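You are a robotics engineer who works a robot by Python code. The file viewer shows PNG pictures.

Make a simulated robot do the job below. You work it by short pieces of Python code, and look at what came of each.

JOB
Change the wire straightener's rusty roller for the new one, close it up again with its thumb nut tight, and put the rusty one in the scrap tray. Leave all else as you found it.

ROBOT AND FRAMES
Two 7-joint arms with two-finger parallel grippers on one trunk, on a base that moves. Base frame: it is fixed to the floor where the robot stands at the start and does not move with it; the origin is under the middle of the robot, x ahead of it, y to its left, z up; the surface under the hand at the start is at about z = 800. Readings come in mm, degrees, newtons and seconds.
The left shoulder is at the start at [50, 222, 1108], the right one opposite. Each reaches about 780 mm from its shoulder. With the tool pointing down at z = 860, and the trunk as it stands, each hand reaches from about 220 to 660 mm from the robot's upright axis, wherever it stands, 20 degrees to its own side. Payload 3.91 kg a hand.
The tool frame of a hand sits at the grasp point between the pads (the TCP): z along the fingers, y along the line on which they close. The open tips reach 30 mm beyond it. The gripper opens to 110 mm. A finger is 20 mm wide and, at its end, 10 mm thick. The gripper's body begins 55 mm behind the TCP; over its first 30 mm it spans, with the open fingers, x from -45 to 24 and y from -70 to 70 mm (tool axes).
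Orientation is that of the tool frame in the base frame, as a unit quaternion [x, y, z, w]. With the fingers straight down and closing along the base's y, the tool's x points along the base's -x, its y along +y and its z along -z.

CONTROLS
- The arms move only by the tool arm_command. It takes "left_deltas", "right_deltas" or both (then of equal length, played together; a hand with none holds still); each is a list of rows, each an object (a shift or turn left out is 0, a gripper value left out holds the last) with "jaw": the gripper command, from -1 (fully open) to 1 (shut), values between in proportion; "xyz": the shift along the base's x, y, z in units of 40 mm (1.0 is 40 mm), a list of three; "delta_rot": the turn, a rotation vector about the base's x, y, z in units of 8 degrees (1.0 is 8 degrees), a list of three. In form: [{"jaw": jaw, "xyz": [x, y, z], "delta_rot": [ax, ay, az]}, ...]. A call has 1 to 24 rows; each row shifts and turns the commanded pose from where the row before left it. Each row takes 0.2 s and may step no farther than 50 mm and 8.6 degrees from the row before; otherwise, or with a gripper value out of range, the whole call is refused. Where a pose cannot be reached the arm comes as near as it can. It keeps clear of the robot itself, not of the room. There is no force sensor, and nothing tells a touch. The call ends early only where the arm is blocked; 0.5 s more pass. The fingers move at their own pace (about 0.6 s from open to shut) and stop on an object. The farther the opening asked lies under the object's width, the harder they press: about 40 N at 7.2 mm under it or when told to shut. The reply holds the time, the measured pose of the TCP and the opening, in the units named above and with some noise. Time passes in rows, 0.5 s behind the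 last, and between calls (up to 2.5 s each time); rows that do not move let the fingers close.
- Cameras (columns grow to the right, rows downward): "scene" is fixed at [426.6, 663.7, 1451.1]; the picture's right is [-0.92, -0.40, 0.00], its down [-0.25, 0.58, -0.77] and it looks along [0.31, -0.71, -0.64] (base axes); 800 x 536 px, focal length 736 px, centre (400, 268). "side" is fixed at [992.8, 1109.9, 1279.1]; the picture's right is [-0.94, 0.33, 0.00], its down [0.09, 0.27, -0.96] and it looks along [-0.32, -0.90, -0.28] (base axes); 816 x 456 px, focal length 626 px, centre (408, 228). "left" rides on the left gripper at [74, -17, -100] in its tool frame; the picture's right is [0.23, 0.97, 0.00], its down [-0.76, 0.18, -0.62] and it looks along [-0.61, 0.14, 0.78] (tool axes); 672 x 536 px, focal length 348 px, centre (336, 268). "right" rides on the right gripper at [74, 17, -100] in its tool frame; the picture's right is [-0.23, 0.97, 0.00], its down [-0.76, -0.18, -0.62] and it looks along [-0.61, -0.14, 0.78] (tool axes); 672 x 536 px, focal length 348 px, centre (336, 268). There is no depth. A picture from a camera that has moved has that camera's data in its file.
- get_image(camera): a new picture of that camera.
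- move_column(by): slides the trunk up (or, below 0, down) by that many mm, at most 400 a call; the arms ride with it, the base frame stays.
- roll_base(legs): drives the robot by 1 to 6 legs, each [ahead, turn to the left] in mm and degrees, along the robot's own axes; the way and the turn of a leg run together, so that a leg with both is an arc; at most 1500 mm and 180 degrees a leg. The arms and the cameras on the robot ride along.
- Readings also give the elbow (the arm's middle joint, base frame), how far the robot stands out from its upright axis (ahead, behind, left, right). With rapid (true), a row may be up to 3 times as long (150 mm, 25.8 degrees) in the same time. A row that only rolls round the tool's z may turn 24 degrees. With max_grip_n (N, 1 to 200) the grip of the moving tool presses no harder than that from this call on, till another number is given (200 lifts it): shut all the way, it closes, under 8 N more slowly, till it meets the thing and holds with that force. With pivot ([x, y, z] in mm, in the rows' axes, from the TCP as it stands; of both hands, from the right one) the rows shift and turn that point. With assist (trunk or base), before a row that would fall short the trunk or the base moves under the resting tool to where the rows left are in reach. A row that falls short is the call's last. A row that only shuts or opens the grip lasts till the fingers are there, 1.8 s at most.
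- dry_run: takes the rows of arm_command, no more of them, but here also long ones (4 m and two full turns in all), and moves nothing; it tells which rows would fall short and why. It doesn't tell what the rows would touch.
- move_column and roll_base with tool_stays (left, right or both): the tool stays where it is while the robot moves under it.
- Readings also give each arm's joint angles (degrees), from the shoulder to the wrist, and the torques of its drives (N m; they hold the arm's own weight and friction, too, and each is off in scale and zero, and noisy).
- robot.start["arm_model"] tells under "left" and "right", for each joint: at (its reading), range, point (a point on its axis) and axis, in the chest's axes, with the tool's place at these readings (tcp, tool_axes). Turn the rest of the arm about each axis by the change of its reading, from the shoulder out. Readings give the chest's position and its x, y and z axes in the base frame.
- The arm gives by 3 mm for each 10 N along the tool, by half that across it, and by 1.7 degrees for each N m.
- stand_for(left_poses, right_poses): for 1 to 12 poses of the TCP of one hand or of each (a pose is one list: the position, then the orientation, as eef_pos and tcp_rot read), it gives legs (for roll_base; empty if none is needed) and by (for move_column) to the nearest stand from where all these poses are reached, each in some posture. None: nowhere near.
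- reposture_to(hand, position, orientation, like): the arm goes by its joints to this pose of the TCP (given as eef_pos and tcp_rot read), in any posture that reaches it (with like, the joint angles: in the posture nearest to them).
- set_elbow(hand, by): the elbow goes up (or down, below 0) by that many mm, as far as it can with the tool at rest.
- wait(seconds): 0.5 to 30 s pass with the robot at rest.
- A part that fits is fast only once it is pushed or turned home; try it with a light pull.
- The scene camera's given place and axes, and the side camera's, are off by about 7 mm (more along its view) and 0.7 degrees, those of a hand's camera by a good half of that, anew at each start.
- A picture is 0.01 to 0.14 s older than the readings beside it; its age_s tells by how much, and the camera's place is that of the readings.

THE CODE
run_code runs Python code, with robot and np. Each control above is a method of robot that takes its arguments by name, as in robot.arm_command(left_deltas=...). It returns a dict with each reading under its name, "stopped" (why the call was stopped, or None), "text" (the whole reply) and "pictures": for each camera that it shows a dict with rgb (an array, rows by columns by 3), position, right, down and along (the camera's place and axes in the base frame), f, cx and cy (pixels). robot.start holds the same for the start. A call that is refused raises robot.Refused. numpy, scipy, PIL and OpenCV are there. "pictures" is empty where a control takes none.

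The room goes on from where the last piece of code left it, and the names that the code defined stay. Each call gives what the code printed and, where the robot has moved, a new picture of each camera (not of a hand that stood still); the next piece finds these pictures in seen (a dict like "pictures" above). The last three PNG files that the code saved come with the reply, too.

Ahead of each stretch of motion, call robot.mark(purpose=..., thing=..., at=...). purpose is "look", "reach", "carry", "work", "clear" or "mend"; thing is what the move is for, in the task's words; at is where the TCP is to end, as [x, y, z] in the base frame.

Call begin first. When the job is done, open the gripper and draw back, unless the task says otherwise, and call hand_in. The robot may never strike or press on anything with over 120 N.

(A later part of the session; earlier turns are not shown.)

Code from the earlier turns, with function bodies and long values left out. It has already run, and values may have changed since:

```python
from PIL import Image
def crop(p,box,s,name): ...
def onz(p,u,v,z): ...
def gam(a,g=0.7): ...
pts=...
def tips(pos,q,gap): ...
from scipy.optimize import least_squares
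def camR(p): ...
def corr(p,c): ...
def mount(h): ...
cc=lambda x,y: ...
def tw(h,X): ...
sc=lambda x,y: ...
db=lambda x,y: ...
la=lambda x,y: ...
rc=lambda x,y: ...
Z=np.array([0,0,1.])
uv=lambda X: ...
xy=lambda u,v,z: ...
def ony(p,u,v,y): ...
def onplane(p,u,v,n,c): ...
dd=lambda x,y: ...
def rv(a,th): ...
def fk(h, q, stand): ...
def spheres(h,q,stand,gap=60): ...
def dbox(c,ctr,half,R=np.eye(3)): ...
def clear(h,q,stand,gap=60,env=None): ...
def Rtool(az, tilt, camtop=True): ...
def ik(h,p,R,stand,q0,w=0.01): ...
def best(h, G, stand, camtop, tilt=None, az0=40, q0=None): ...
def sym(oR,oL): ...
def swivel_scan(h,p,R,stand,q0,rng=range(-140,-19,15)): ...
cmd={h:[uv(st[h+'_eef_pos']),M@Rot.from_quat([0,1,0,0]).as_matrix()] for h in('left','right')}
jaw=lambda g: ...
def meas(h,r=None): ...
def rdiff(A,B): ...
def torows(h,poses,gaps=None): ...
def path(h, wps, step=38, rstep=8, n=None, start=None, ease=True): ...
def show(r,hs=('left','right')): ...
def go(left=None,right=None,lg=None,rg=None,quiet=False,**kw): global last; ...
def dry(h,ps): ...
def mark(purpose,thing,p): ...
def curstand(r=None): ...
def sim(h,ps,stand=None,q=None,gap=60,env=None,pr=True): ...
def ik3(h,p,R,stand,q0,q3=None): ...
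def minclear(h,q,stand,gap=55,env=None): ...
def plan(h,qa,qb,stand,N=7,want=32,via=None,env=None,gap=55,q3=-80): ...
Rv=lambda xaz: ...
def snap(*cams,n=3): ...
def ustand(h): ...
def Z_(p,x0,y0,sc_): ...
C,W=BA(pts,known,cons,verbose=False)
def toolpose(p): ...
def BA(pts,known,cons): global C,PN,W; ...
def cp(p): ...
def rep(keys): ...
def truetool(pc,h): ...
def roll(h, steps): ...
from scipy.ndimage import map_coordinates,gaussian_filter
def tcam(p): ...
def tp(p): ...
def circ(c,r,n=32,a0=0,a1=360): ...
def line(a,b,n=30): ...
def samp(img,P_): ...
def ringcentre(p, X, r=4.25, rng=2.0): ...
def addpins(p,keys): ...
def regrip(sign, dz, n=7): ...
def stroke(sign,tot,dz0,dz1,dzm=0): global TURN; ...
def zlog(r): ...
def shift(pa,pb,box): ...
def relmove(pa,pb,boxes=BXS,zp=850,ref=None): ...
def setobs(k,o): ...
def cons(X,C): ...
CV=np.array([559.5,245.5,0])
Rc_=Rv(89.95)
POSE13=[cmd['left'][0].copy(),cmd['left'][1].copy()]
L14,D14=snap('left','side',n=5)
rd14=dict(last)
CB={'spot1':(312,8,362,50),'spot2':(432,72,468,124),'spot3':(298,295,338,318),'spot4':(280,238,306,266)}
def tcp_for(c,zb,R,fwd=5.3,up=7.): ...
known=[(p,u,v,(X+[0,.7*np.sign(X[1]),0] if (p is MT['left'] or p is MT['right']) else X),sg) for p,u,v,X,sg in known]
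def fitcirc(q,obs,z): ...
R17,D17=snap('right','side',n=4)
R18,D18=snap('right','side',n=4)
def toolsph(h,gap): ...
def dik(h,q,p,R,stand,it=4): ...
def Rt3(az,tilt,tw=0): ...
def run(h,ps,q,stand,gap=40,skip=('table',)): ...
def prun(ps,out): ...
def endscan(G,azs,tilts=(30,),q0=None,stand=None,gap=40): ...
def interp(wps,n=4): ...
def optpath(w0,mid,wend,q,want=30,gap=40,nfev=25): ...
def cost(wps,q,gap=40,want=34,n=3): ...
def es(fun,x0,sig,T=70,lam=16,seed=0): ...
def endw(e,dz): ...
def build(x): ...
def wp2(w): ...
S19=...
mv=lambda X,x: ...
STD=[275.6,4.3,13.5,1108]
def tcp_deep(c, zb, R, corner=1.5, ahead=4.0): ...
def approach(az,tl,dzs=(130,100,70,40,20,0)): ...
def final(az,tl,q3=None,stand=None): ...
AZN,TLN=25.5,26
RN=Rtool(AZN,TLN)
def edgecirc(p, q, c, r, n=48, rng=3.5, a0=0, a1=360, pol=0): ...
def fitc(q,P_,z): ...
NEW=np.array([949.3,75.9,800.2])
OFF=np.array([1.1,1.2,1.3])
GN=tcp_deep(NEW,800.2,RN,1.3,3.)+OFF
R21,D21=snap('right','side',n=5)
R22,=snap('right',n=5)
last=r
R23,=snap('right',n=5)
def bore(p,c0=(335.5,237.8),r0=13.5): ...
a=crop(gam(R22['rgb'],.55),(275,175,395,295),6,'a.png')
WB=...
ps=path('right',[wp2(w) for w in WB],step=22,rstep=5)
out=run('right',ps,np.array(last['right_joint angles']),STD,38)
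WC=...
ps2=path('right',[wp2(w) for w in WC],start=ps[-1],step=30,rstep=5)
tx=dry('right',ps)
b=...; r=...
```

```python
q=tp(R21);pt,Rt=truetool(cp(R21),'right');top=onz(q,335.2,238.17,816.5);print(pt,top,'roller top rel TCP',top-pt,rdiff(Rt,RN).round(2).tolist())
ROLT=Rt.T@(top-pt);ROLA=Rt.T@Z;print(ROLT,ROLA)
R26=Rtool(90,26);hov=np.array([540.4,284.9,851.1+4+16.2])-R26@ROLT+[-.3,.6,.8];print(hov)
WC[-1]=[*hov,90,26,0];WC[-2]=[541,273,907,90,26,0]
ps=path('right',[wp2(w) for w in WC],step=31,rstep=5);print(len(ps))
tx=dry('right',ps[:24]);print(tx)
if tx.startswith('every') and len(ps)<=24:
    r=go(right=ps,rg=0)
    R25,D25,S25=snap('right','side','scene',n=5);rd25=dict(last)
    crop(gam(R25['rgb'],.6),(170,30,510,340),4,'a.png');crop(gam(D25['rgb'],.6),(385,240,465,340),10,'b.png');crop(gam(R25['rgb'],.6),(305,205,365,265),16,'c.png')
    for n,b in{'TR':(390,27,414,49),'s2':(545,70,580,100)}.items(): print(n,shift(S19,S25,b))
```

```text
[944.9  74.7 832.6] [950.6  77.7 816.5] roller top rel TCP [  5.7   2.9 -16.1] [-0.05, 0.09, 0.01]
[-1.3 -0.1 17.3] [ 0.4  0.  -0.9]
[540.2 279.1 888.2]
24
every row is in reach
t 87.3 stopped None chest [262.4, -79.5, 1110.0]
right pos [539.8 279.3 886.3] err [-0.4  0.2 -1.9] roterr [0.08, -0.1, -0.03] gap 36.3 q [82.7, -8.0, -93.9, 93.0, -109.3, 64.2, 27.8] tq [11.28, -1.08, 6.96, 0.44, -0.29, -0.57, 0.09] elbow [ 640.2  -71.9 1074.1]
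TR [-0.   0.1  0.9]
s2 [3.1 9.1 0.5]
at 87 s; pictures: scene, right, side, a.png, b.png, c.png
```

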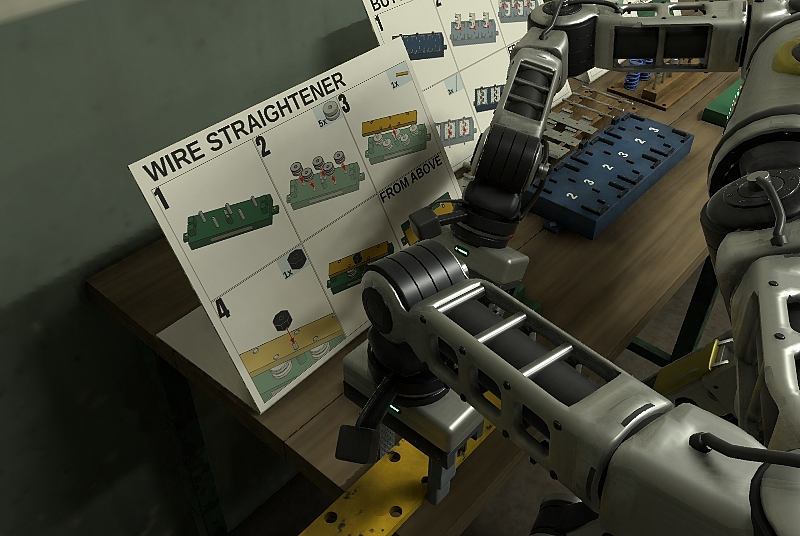

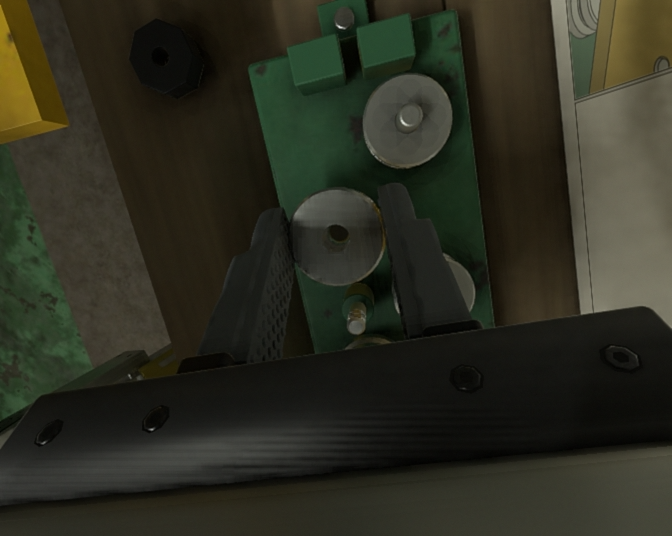

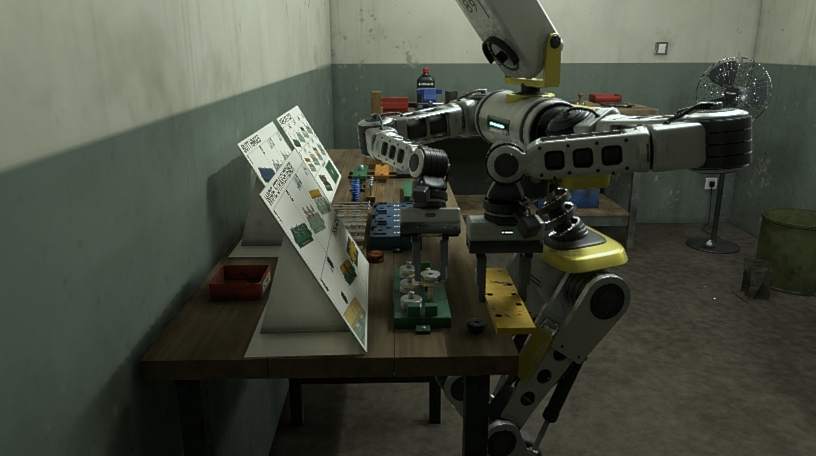

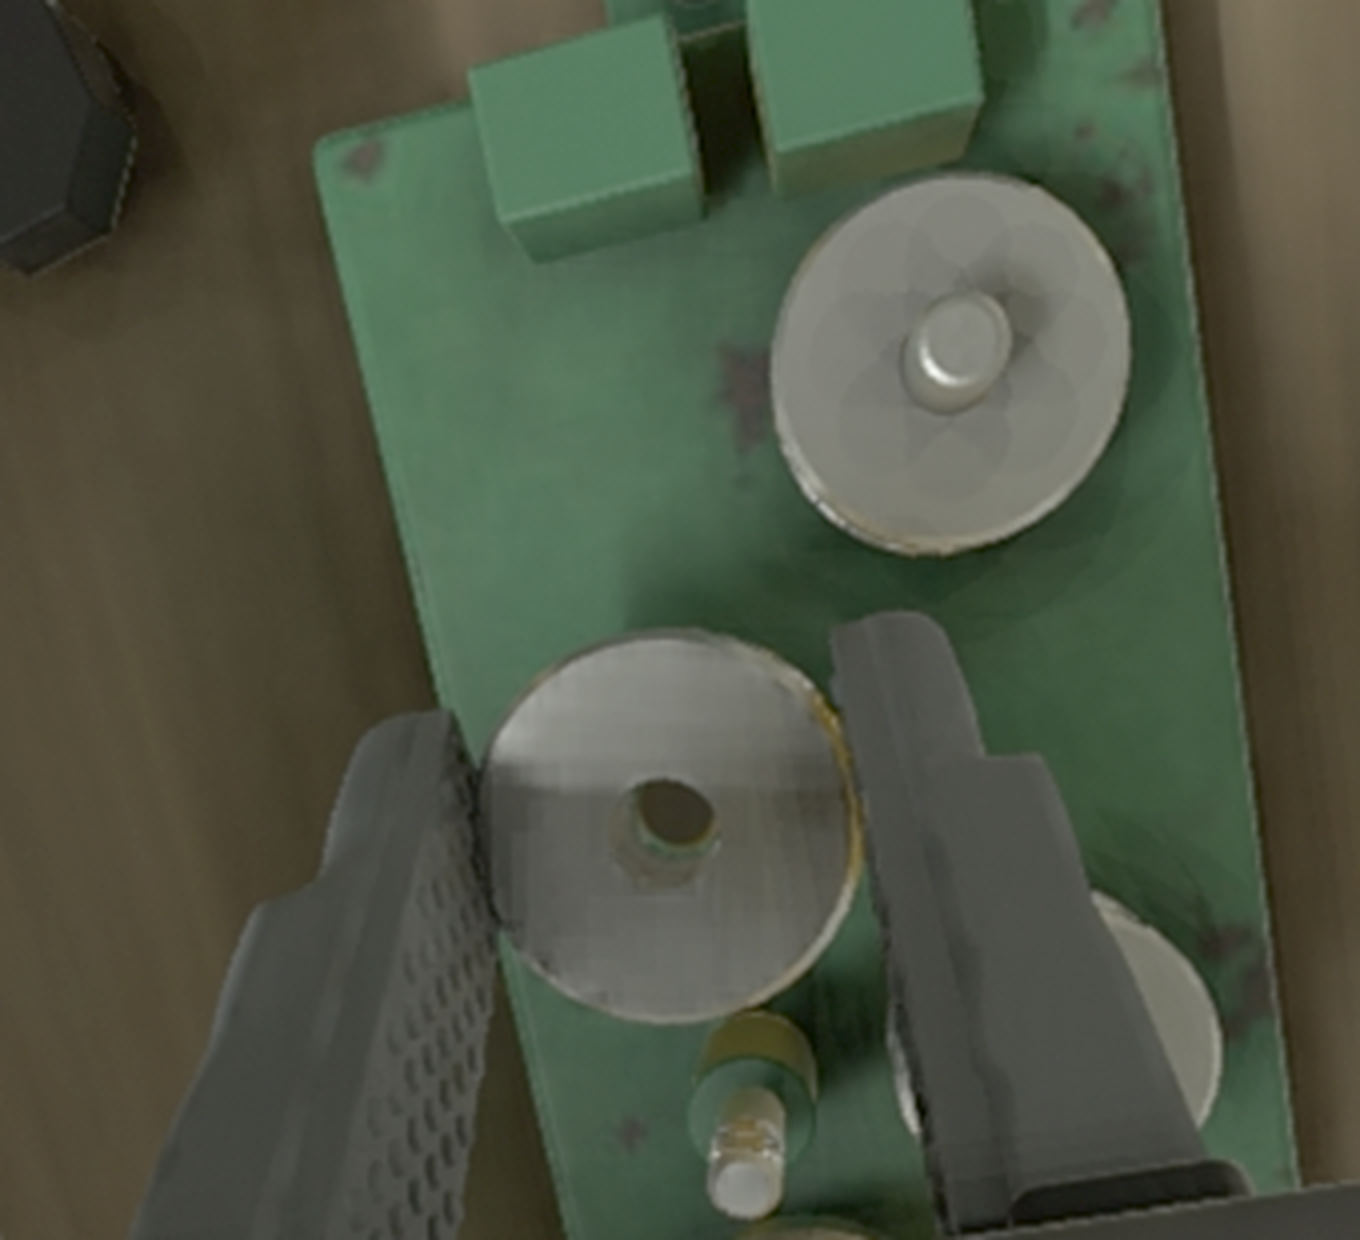

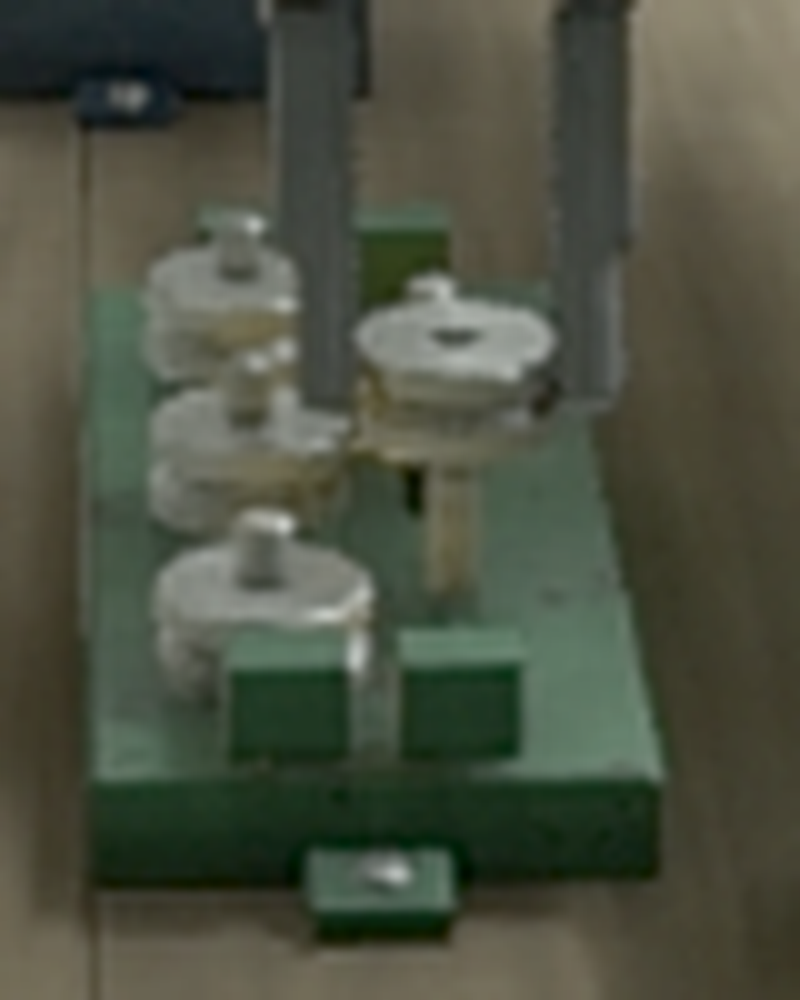

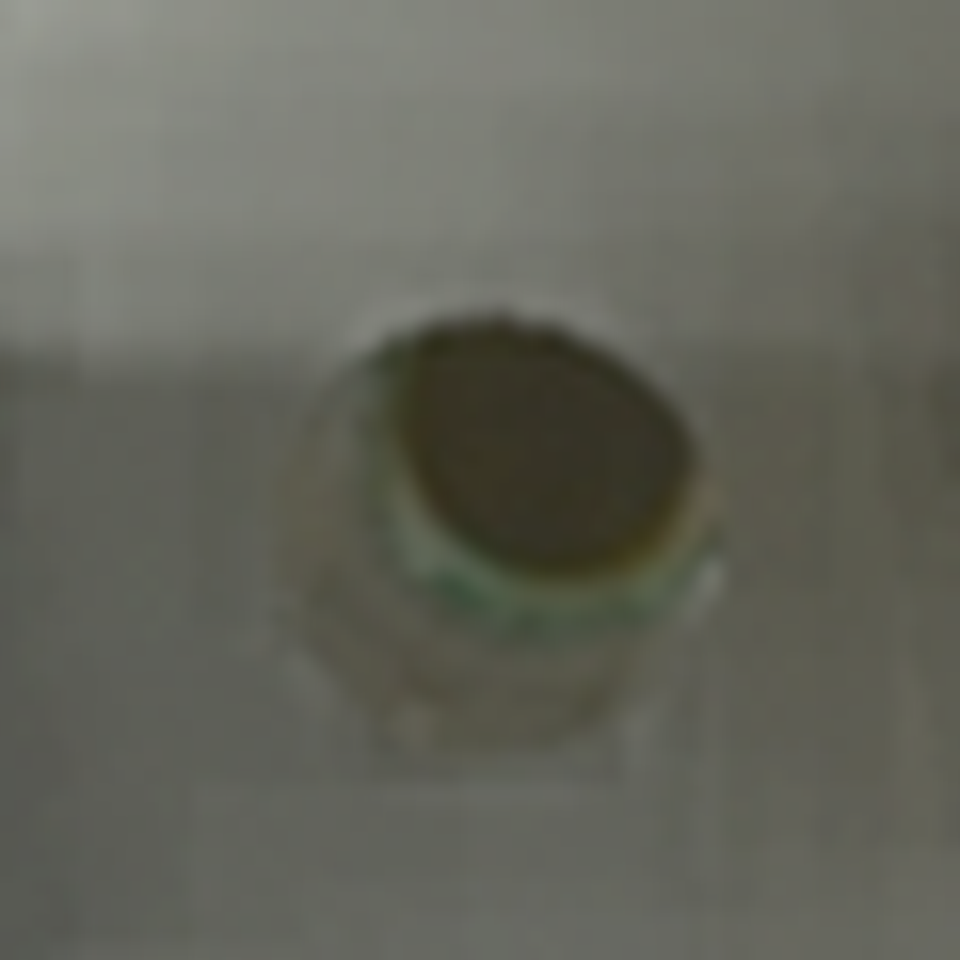

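```python
a_=Z_(R25,170,30,4);setobs('pinBL',a_(962,338,.4));setobs('studtop',a_(744,1186,.4));setobs('baseFLtop',a_(313,147,1));setobs('boltL',(R25,344.3,17.6,.7))
a_=Z_(R18,170,30,4);setobs('pinBL',a_(958,322,.4));setobs('studtop',a_(732,1168,.4));setobs('baseFLtop',a_(338,163,1));setobs('pinFL',a_(668,789,.4))
a_=Z_(R17,170,30,4);setobs('pinBL',a_(1003,203,.5));setobs('pinFL',a_(635,802,.4));setobs('baseFLtop',a_(235,38,1))
BA(pts,known,cons);rep(['pinBL','pinFL','studtop'])
q=tp(R25);pt,Rt=truetool(cp(R25),'right');print('true',pt.round(2).tolist(),'cmd',cmd['right'][0])
zt=(pt+Rt@ROLT)[2];top=onz(q,335.2,238.17,zt);bot=onz(q,339.3,231.5,zt-16);print('top',top.round(2).tolist(),'bottom',bot.round(2).tolist(),'pin seen',onz(q,339.2,230.8,851.1).round(2).tolist(),'pin',uv(W['pinFL']).round(2).tolist())
print('outer',[np.round(a,2).tolist() for a in fitc(q,edgecirc(R25,q,top,19,a0=200,a1=340),zt)])
```

```text
scene [6.95, -2.94, -1.77, -0.41, 0.39, -0.38]
side [-4.32, 2.38, -2.27, 0.06, -0.14, 0.15]
left [-3.67, 2.0, -1.29, -0.07, 0.34, -0.29]
right [0.6, -1.74, 7.59, -0.12, 0.07, -0.08]
pinBL [577.6, 325.35, 851.22] [[0.0, 0.1], [-0.3, 0.0], [-0.0, 0.3], [0.1, 0.2], [-0.1, 0.1], [-0.0, -0.2], [0.1, 0.1], [-0.4, 0.2], [0.2, -0.2], [-0.3, 0.4], [-0.3, 0.4]]
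pinFL [540.42, 285.26, 851.19] [[0.1, 0.1], [-0.3, 0.0], [0.0, 0.0], [0.0, -0.3], [0.1, 0.1], [0.0, 0.2], [-0.1, 0.2], [0.1, -0.3], [0.6, -0.7], [0.1, -0.1]]
studtop [540.59, 245.3, 862.11] [[-0.3, -0.3], [0.4, 1.7], [0.2, 0.4], [-0.1, 0.4], [-0.1, 0.1]]
[[-0.3, -1.0], [1.0, 1.1], [0.7, -0.9], [-0.4, 0.3], [0.1, -0.1], [-0.3, 0.7], [0.3, -0.7], [-0.2, 0.2], [0.2, -0.6], [0.3, -3.4], [0.1, 0.2], [0.3, 0.0], [-0.3, 0.3], [0.7, 0.3], [-0.8, -0.1], [-0.3, -0.4], [0.3, 0.6], [-0.4, -1.0], [1.0, -0.5], [-0.9, -1.1], [-0.8, 0.8], [-0.3, -0.4], [0.2, 0.4], [-0.2, -0.8]]
true [540.9, 278.69, 886.31] cmd [540.2 279.1 888.2]
top [540.84, 285.05, 870.18] bottom [541.08, 285.47, 854.18] pin seen [540.75, 285.44, 851.1] pin [540.42, 285.26, 851.19]
outer [[541.09, 284.8, 18.64], 0.1, 45]
at 87 s; pictures: none, as the robot has not moved
```

```python
PP=cmd['right'][0]+[-.35,0,0]
ps=[(PP-Z*dz,R26) for dz in(1.5,4,7,11)]
r=go(right=ps,rg=0)
R26p,D26=snap('right','side',n=4)
print(relmove(R25,R26p,[(395,104,428,136),(252,58,280,82),(345,305,368,335),(292,66,340,94)],835))
a=crop(gam(R26p['rgb'],.6),(275,175,395,295),7,'a.png');b=crop(gam(D26['rgb'],.6),(400,255,460,315),14,'a.png');Image.fromarray(np.hstack([a,b])).save('a.png')
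```

```text
t 88.4 stopped None chest [262.3, -79.4, 1110.0]
right pos [539.4 279.3 875.6] err [-0.5  0.3 -1.6] roterr [-0.03, -0.05, 0.08] gap 36.3 q [81.6, -7.8, -95.0, 92.7, -110.4, 63.1, 27.8] tq [11.15, -0.83, 6.23, -0.26, -0.37, 0.0, 0.1] elbow [ 644.   -73.7 1063.6]
([-0.17, -0.51, -10.13, -0.14], 3, 0.84)
at 88 s; pictures: scene, right, side, a.png
```

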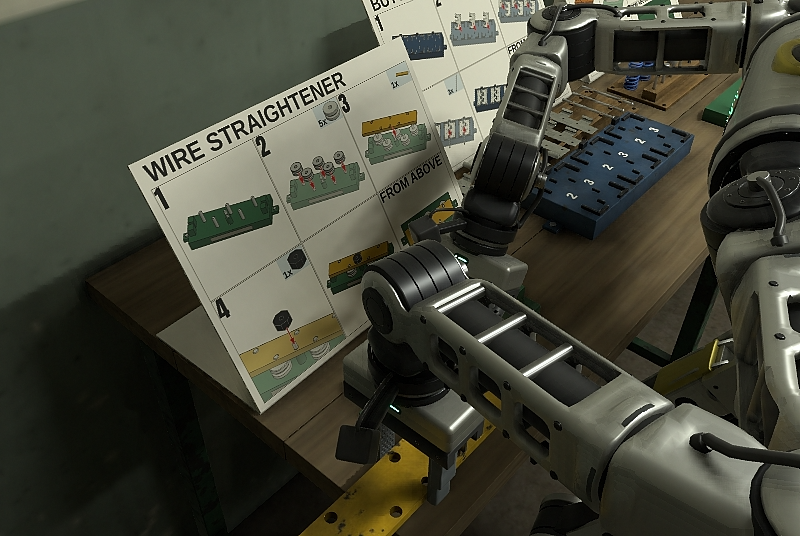

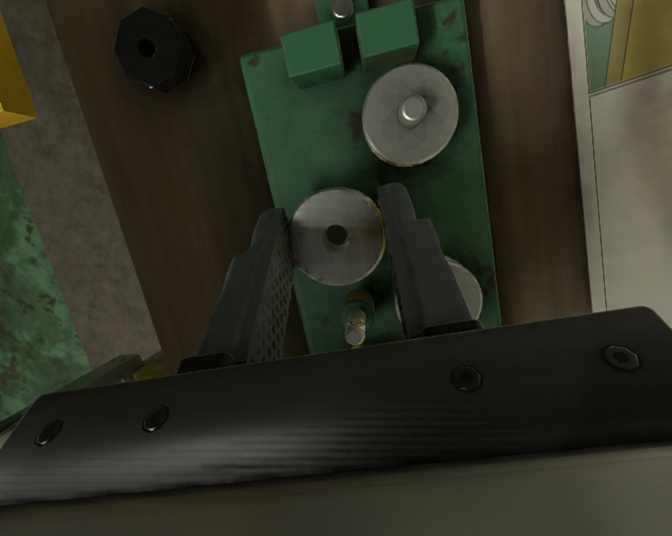

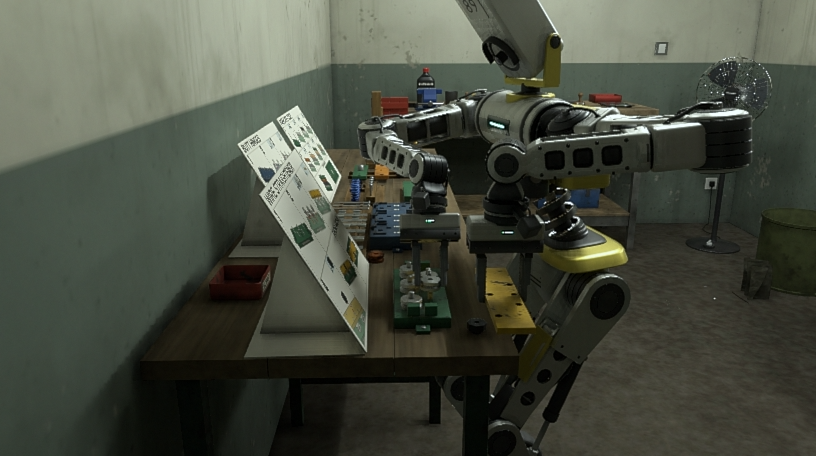

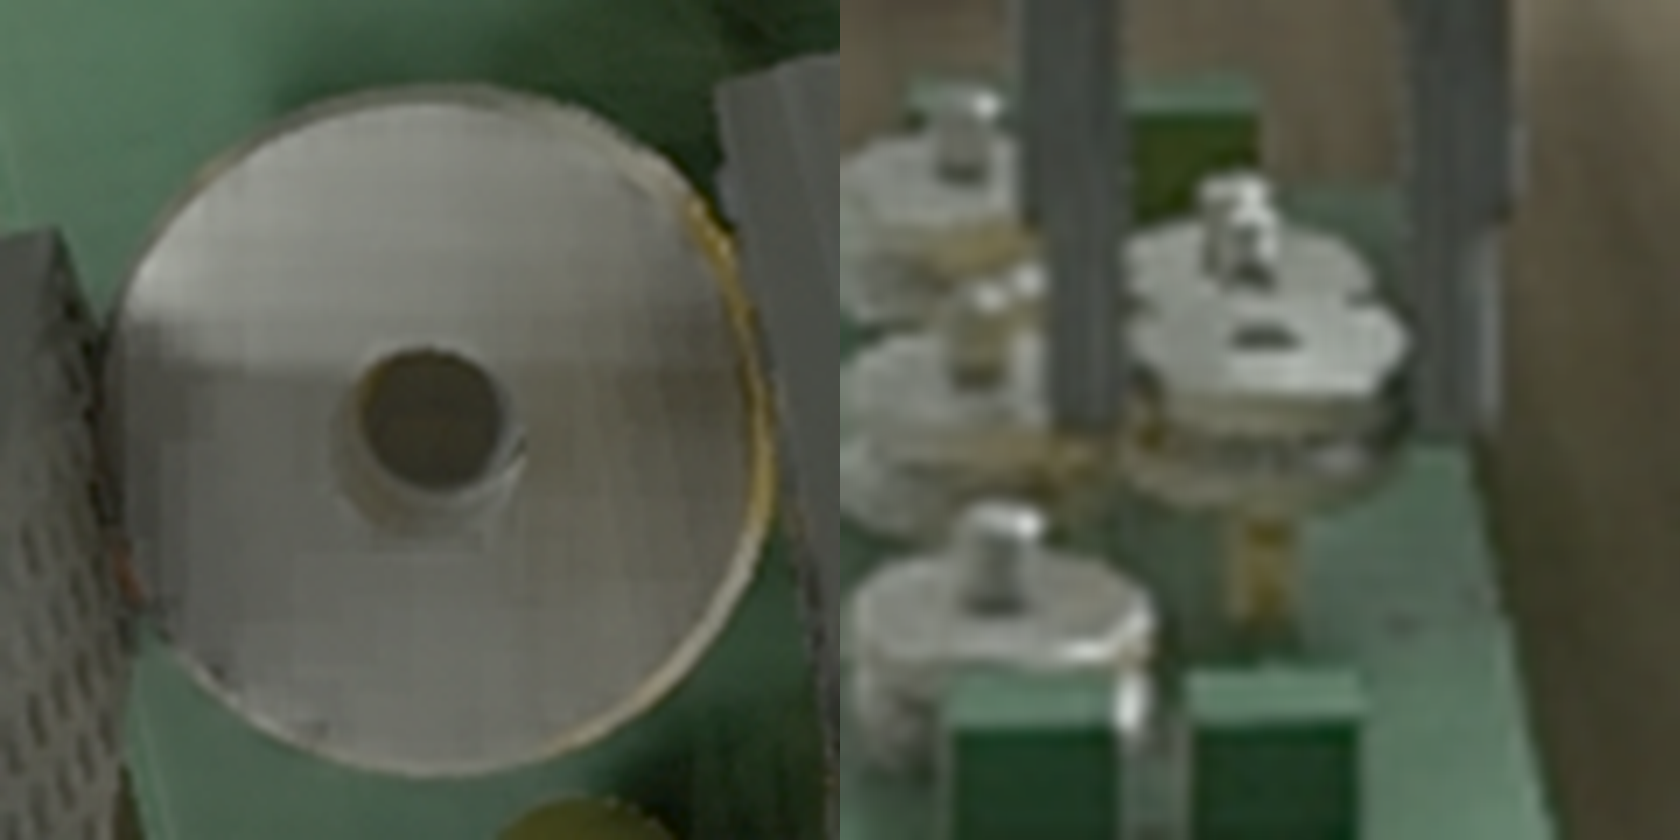

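```python
ps=[(PP-Z*dz,R26) for dz in(18,26,31,33.3)]
r=go(right=ps,rg=0)
R27,D27=snap('right','side',n=4);print(truetool(cp(R27),'right')[0])
q=tp(R27)
for cc_ in([540.5,285.2,838],[577.6,325.3,838]): print([np.round(a,2).tolist() for a in fitc(q,edgecirc(R27,q,cc_,19,a0=-90,a1=-30),838)])
crop(gam(R27['rgb'],.6),(170,30,510,340),4,'a.png')
a=crop(gam(D17['rgb'],.6),(395,255,455,320),13,'b.png');b=crop(gam(D27['rgb'],.6),(395,255,455,320),13,'b.png');Image.fromarray(np.hstack([a,b])).save('b.png')
```

```text
t 89.5 stopped None chest [262.2, -79.7, 1110.1]
right pos [540.2 279.1 855.9] err [0.4 0.  1. ] roterr [0.01, -0.19, -0.05] gap 36.3 q [79.6, -8.1, -97.0, 91.5, -112.4, 61.5, 27.8] tq [9.68, -1.29, 5.5, 0.11, -0.1, -0.38, 0.0] elbow [ 641.8  -74.9 1053.2]
[540.2 279.5 855.2]
[[62355.76, -109651.72, 126105.75], 0.38, 48]
[[53945.55, -138563.4, 148771.37], 0.25, 39]
at 90 s; pictures: scene, right, side, a.png, b.png
```

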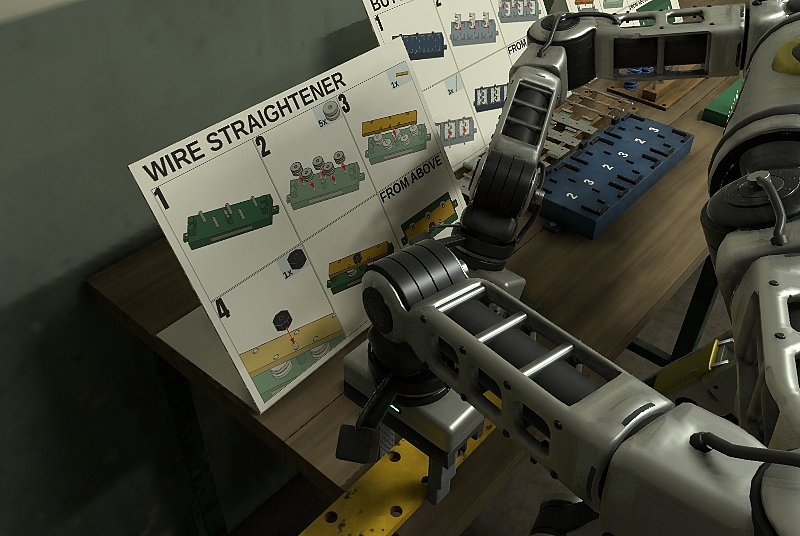

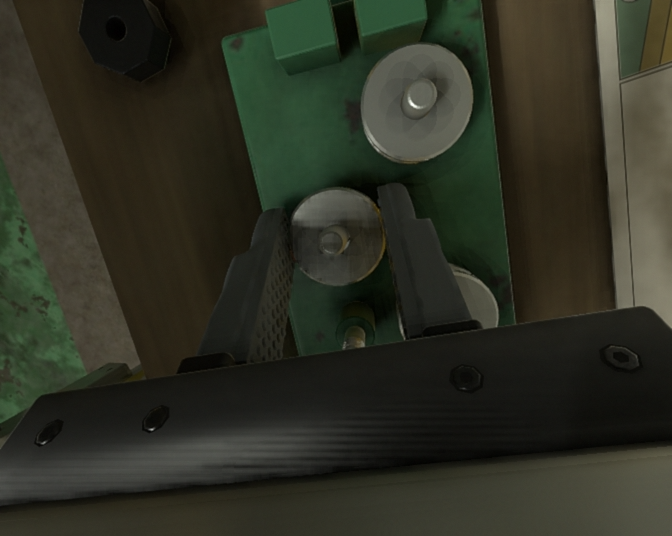

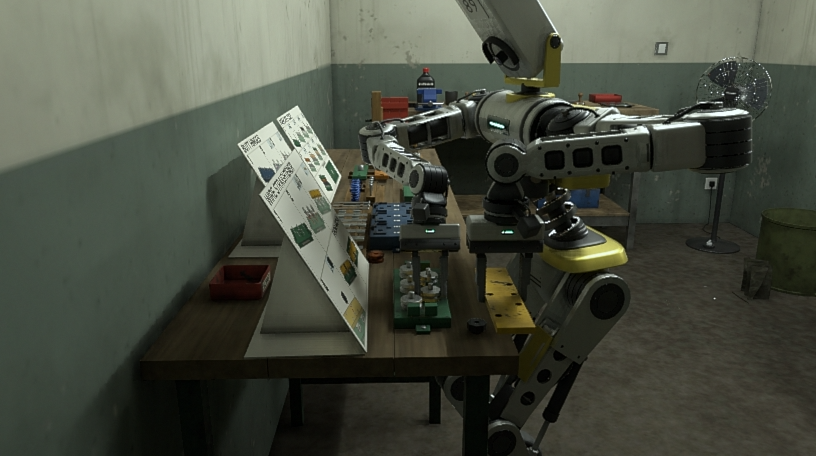

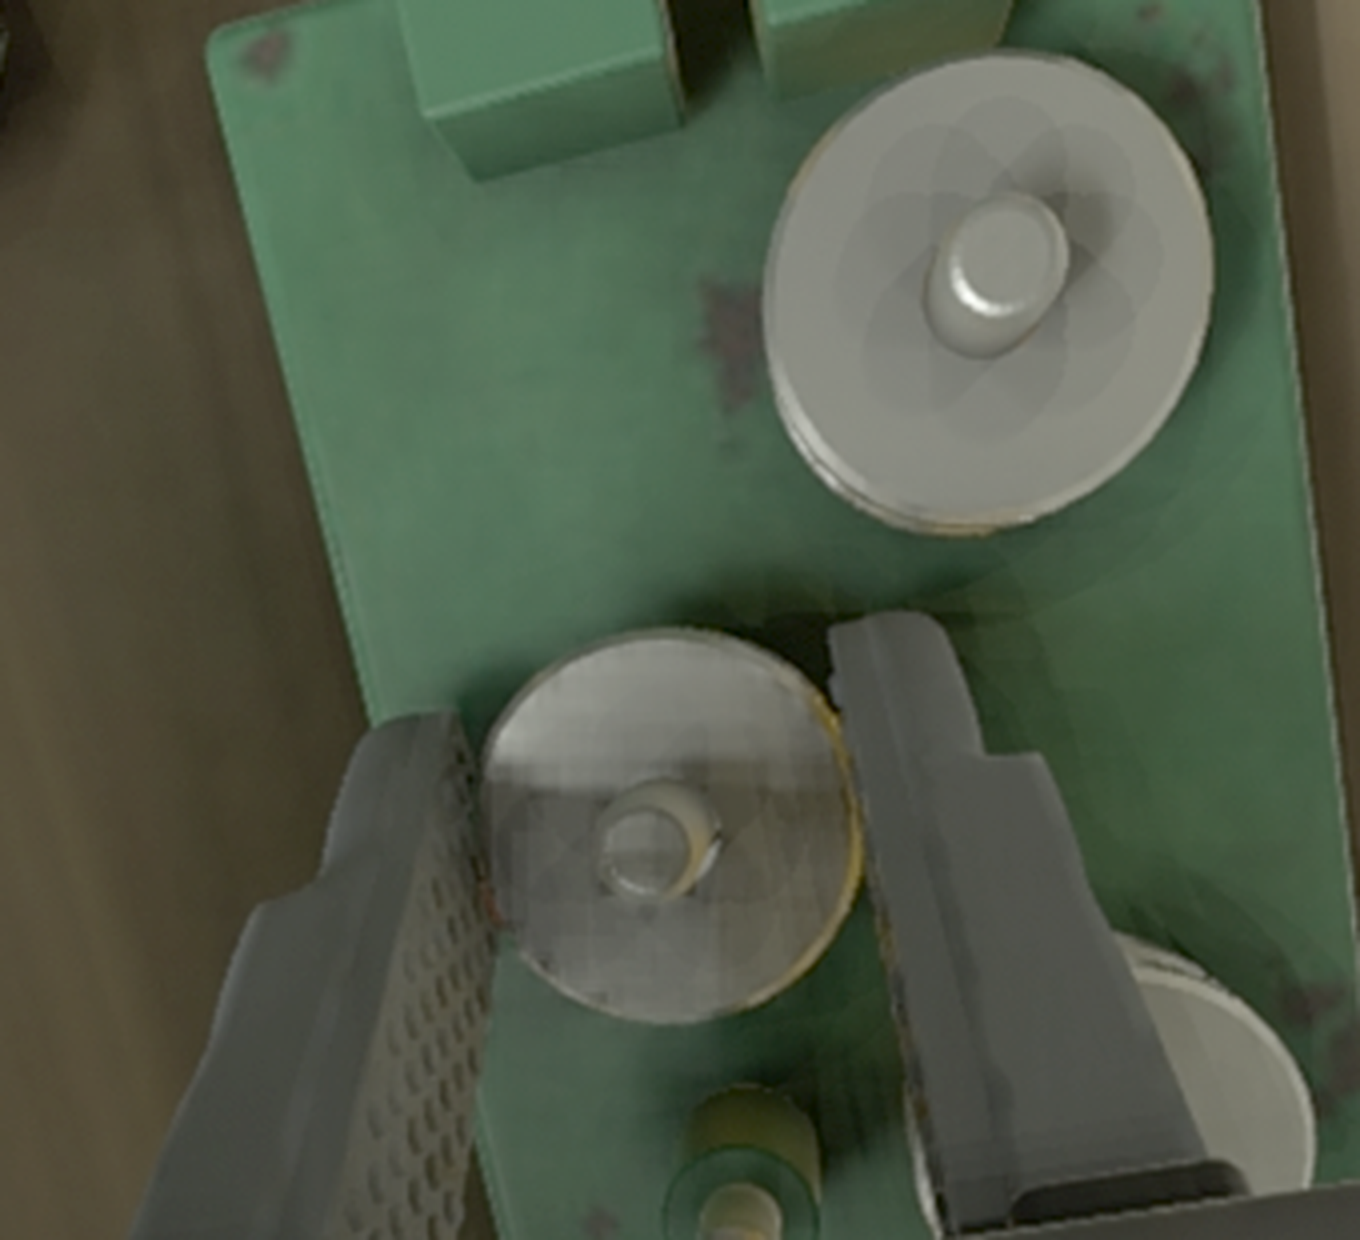

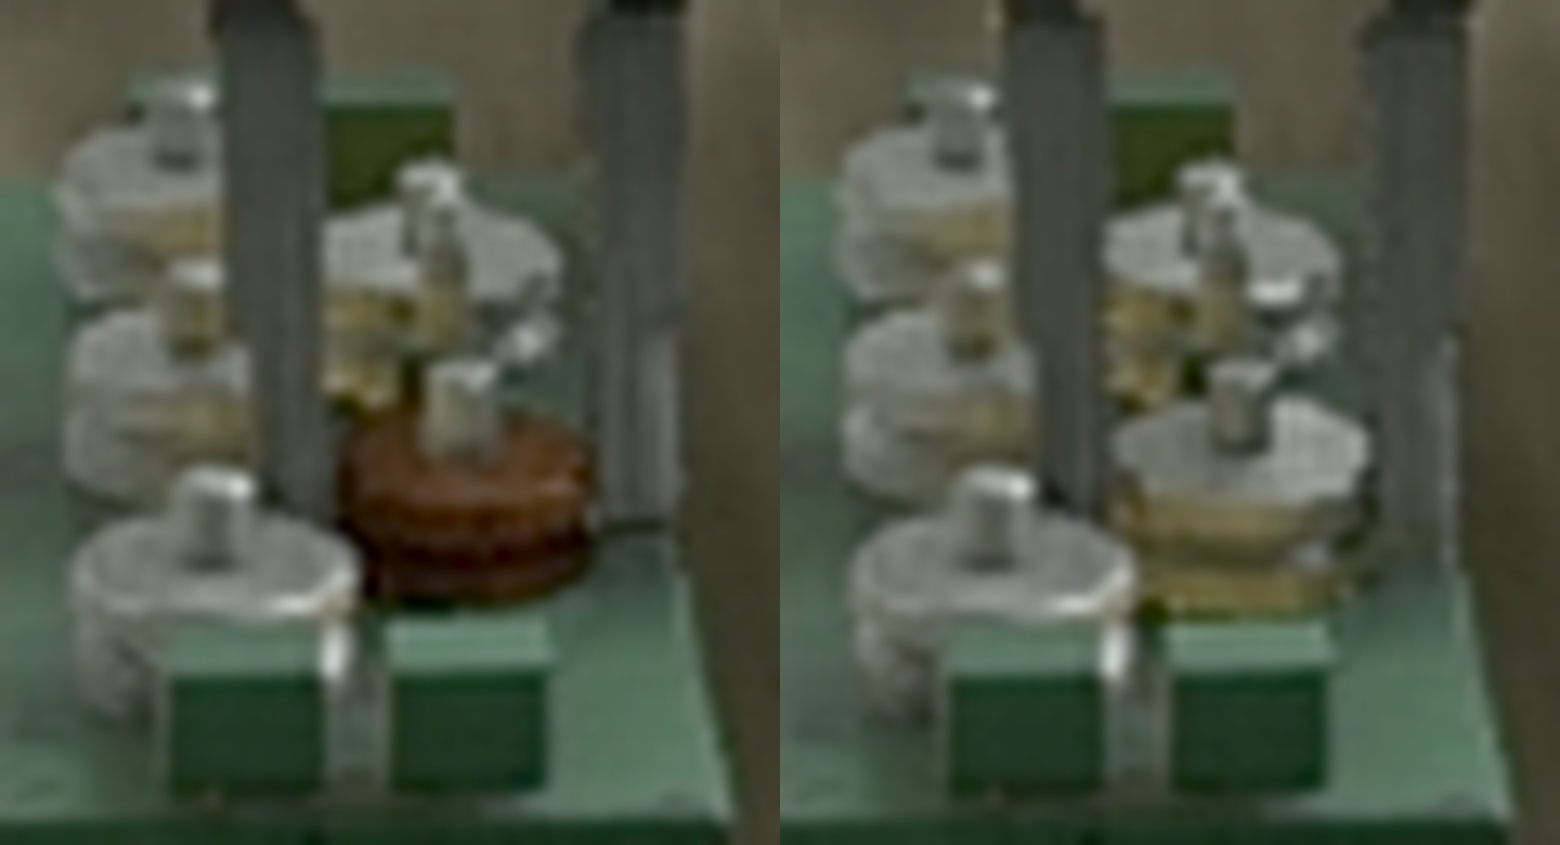

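```python
RR=Rtool(0,15);RUS=np.array([650.3,7.4,800.2]);GU=tcp_deep(RUS,800.2,RR,1.3,6.);print(GU)
mark('clear','new roller',GU+Z*55)
p0=cmd['right'][0]
ps=[(p0,R26),(p0+Z*12,R26),(p0+Z*34,R26)]
ps+=path('right',[(np.array([548,245,915.]),Rtool(82,25)),(np.array([590,120,925.]),Rtool(45,20)),(GU+[-6,12,75],Rtool(6,15.5)),(GU+Z*55,RR)],start=ps[-1],step=36)
prun(ps,run('right',ps,np.array(last['right_joint angles']),STD,48));tx=dry('right',ps);print(len(ps),tx)
if tx.startswith('every'):
    r=go(right=ps,rg=47)
    R28,D28,S28=snap('right','side','scene',n=4);rd28=dict(last)
    crop(gam(R28['rgb'],.6),(170,30,510,340),4,'a.png');crop(gam(D28['rgb'],.6),(385,240,465,340),10,'b.png')
```

```text
[646.2   7.4 833.1]
[539.8 279.1 854.9] [  80.   -8.  -97.   92. -112.   62.   28.] 0.0 {'str': -40} elb [ 641.  -73. 1054.]
[539.8 279.1 866.9] [  81.   -8.  -96.   92. -111.   63.   28.] 0.0 {'str': -28} elb [ 642.  -73. 1060.]
[539.8 279.1 888.9] [  83.   -8.  -93.   93. -109.   65.   28.] 0.0 {'str': -6} elb [ 644.  -73. 1072.]
[542.9 265.5 901.9] [  85.   -6.  -92.   97. -109.   67.   33.] 0.0 {'str': 7} elb [ 649.  -83. 1080.]
[549.7 238.7 916. ] [  87.   -2.  -91.  103. -109.   71.   41.] 0.0 {'str': 21} elb [ 657. -102. 1090.]
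[557.6 211.8 919.7] [  88.    2.  -91.  109. -110.   74.   50.] 0.0 {'str': 25} elb [ 663. -120. 1095.]
[566.1 185.  922.3] [  88.    6.  -91.  113. -111.   77.   58.] 0.0 {'str': 27} elb [ 668. -139. 1098.]
[575.1 158.9 924. ] [  89.    9.  -90.  117. -111.   80.   66.] 0.0 {'str': 29} elb [ 671. -157. 1101.]
[584.3 134.2 924.9] [  89.   12.  -90.  120. -111.   83.   73.] 0.0 {'str': 29} elb [ 673. -174. 1103.]
[593.6 111.4 924.9] [  89.   16.  -90.  122. -110.   86.   79.] 0.0 {'str': 30} elb [ 674. -191. 1103.]
[603.6  89.9 923.9] [  89.   19.  -90.  124. -110.   88.   85.] 0.0 {'str': 36} elb [ 674. -208. 1103.]
[613.9  69.4 921.7] [  89.   22.  -90.  125. -109.   90.   90.] 0.0 {'str': 43} elb [ 673. -225. 1101.]
[624.2  50.  918. ] [  88.   25.  -90.  126. -109.   91.   95.] 0.0 {'hinges': 38} elb [ 672. -240. 1099.]
[633.9  31.7 912.8] [  87.   28.  -90.  126. -109.   93.  100.] 0.0 {'hinges': 25} elb [ 669. -255. 1096.]
[642.5  14.9 903.1] [  86.   30.  -91.  126. -109.   93.  105.] 0.0 {'sign1': 41, 'hinges': 10} elb [ 666. -268. 1090.]
[646.2   7.4 888.1] [  85.   31.  -92.  125. -111.   93.  107.] 0.0 {'sign1': 32, 'hinges': -6} elb [ 664. -273. 1082.]
16 every row is in reach
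t 93.4 stopped None chest [262.3, -79.6, 1109.6]
right pos [644.8   7.6 885.6] err [-1.4  0.2 -2.5] roterr [-0.15, -0.04, -0.29] gap 47.2 q [84.1, 31.3, -92.8, 124.8, -111.8, 92.7, 107.5] tq [10.84, -1.08, 5.41, -0.09, -0.21, 0.13, 0.1] elbow [ 663.3 -273.4 1083.9]
at 93 s; pictures: scene, right, side, a.png, b.png
```

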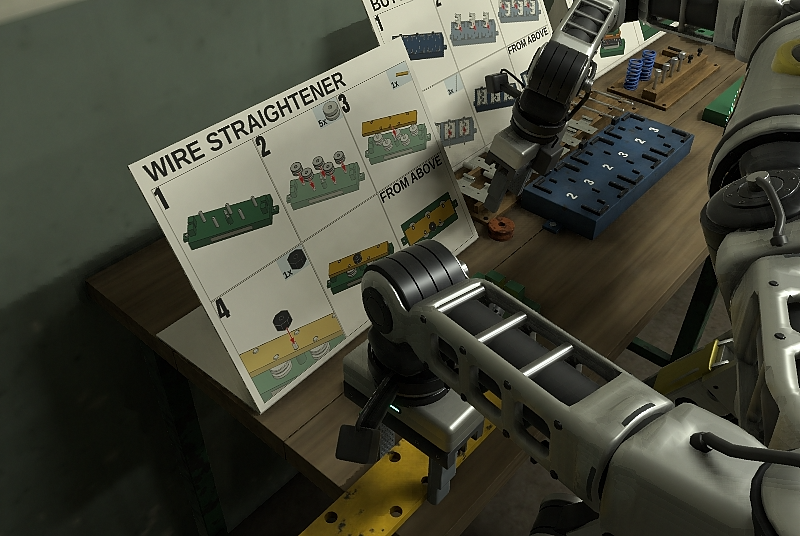

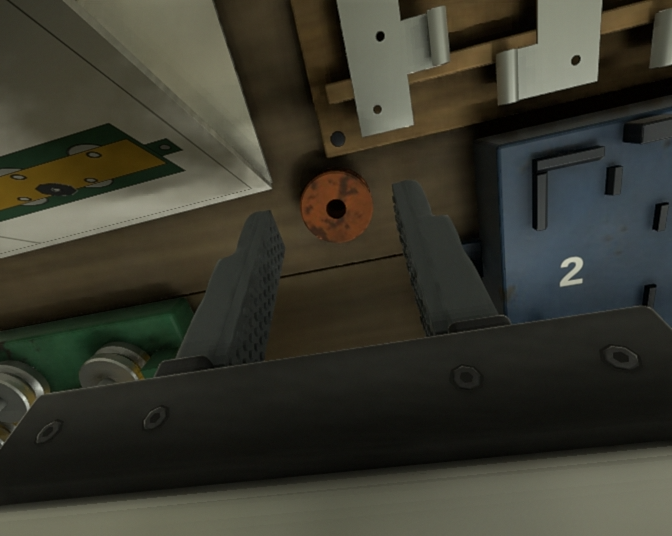

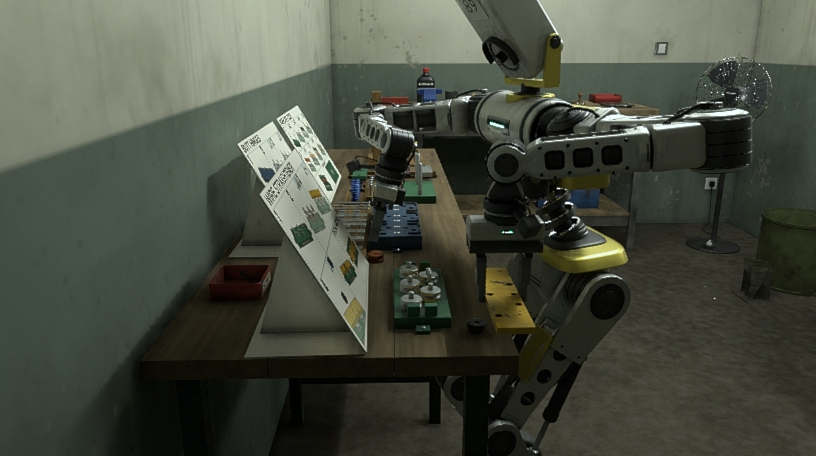

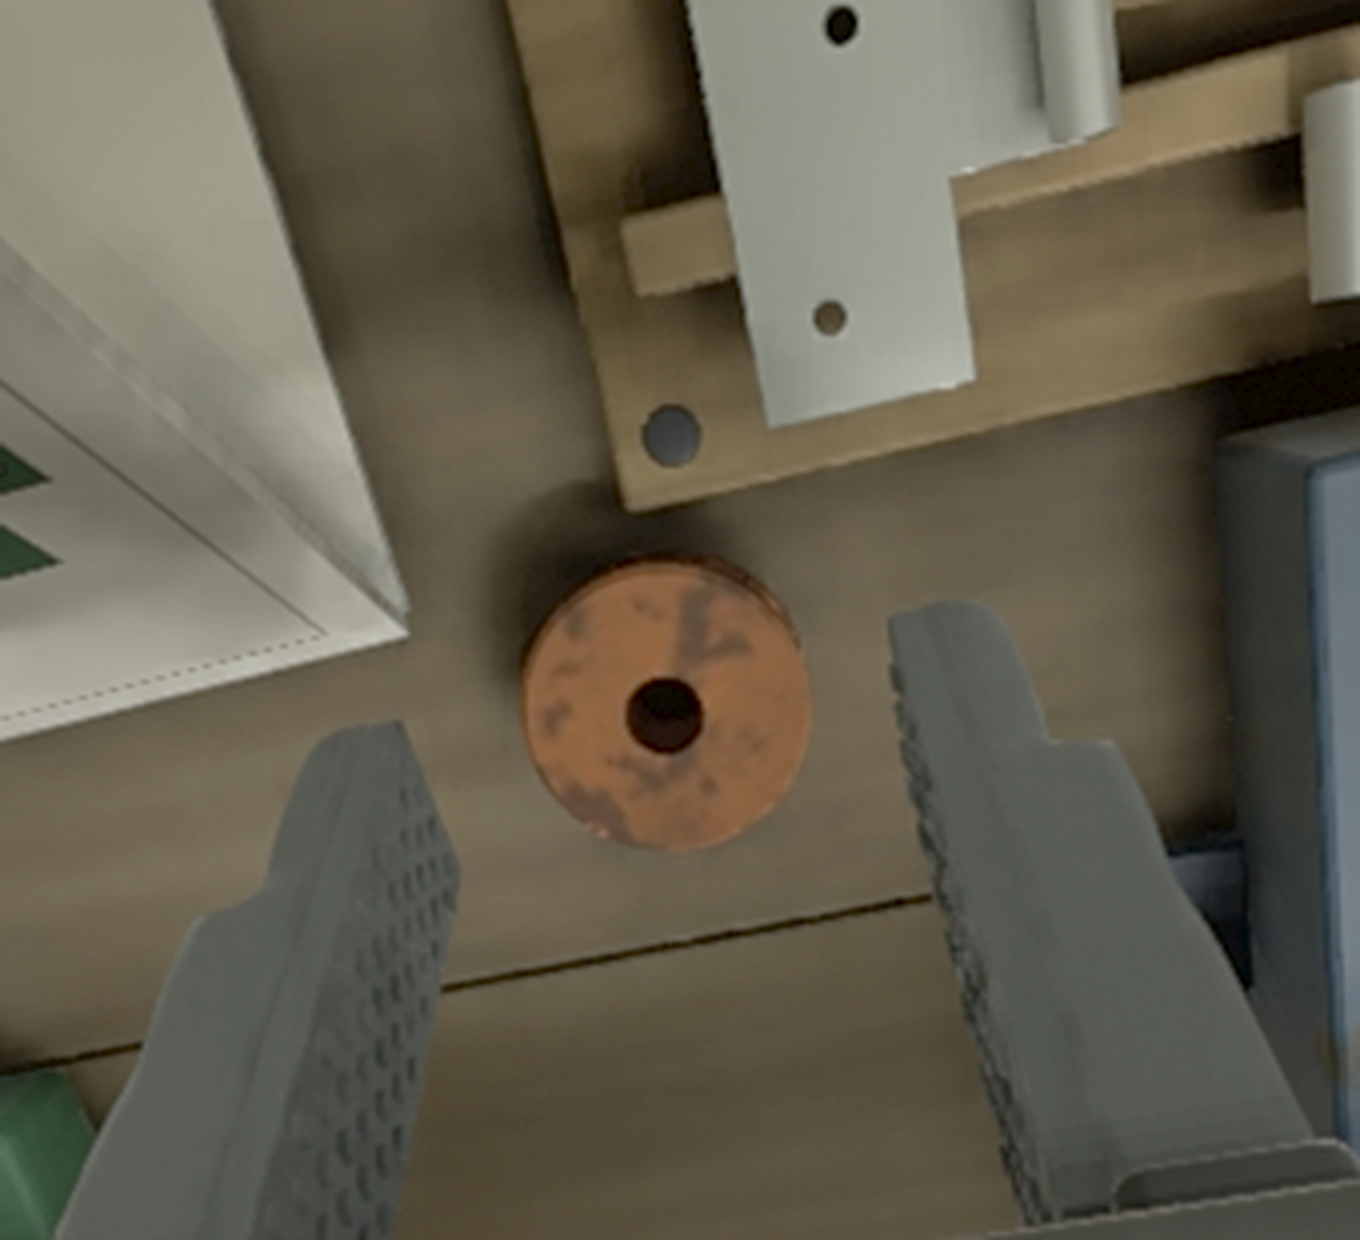

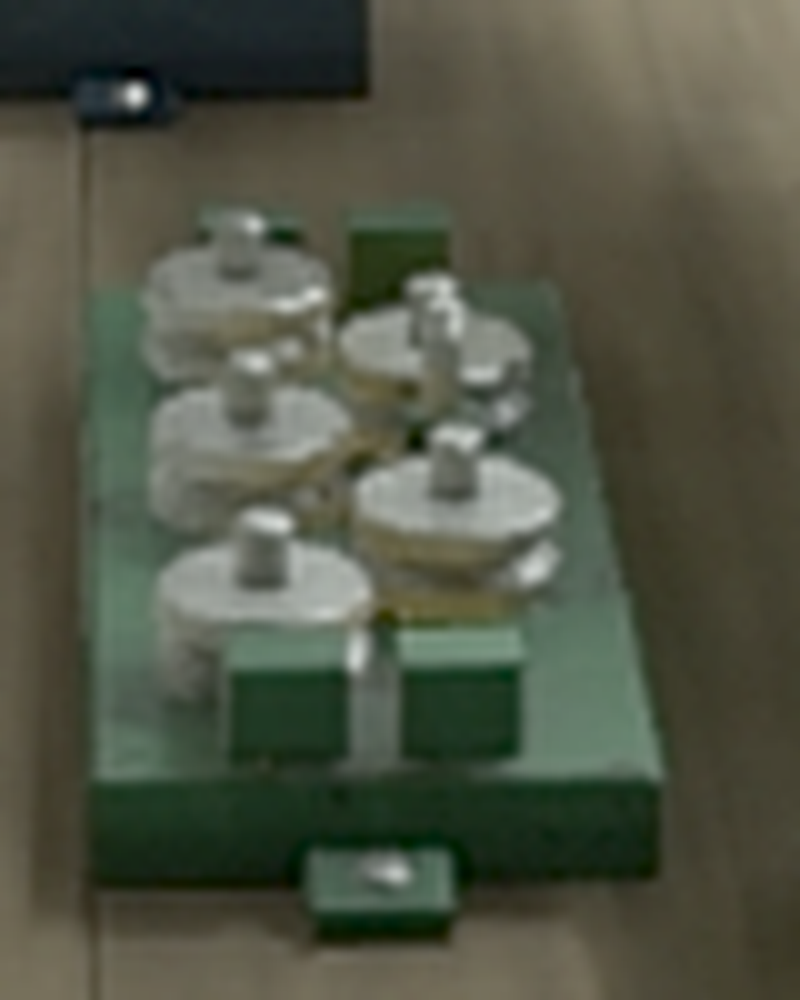

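```python
mark('carry','cover of the wire straightener',POSE13[0])
ps=path('left',[(np.array([510,380,920.]),Rc_),(CV+[-2,6,912],Rc_),(CV+Z*897.7,Rc_)],step=30)
tx=dry('left',ps);print(len(ps),tx)
if tx.startswith('every'):
    r=go(left=ps,lg=0)
    L29,D29=snap('left','side',n=5);rd29=dict(last)
    print({k:shift(L14,L29,b).tolist() for k,b in CB.items()})
    BB={'base rust':(252,36,278,84),'spot':(258,154,278,172),'tab':(500,328,525,345),'edge':(236,100,262,190),'pin':(308,93,331,108)}
    print({k:shift(L14,L29,b).tolist() for k,b in BB.items()})
    print(truetool(cp(L14),'left')[0],truetool(cp(L29),'left')[0],rd14['left_joint angles'])
    a=crop(gam(L14['rgb'],.7),(230,0,520,350),2.8,'a.png');b=crop(gam(L29['rgb'],.7),(230,0,520,350),2.8,'a.png');Image.fromarray(np.hstack([a,b])).save('a.png')
    a=crop(gam(L14['rgb'],.7),(295,88,343,136),16,'b.png');b=crop(gam(L29['rgb'],.7),(295,88,343,136),16,'b.png');Image.fromarray(np.hstack([a,b])).save('b.png')
```

```text
10 every row is in reach
t 95.8 stopped None chest [262.4, -79.7, 1109.6]
left pos [558.9 245.6 895.6] err [-0.6  0.1 -2.1] roterr [-0.03, 0.16, 0.02] gap 53.1 q [64.0, 49.0, -66.2, 128.8, -100.9, 103.1, 151.5] tq [11.28, 2.06, 4.28, 0.9, 0.03, -0.07, 0.0] elbow [ 406.7  487.4 1029.8]
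{'spot1': [-0.04, 0.02, 1.0], 'spot2': [-0.09, -0.03, 1.0], 'spot3': [-0.08, -0.01, 1.0], 'spot4': [-0.05, 0.03, 1.0]}
{'base rust': [-3.14, 14.0, 0.92], 'spot': [-1.27, 0.51, 0.94], 'tab': [11.06, 4.52, 0.99], 'edge': [-2.01, 6.74, 0.99], 'pin': [-2.81, 14.0, 0.75]}
[558.8 245.2 898.7] [559.5 244.5 897.6] [63.5, 48.9, -65.3, 129.1, -100.8, 103.7, 151.6]
at 96 s; pictures: scene, left, side, a.png, b.png
```

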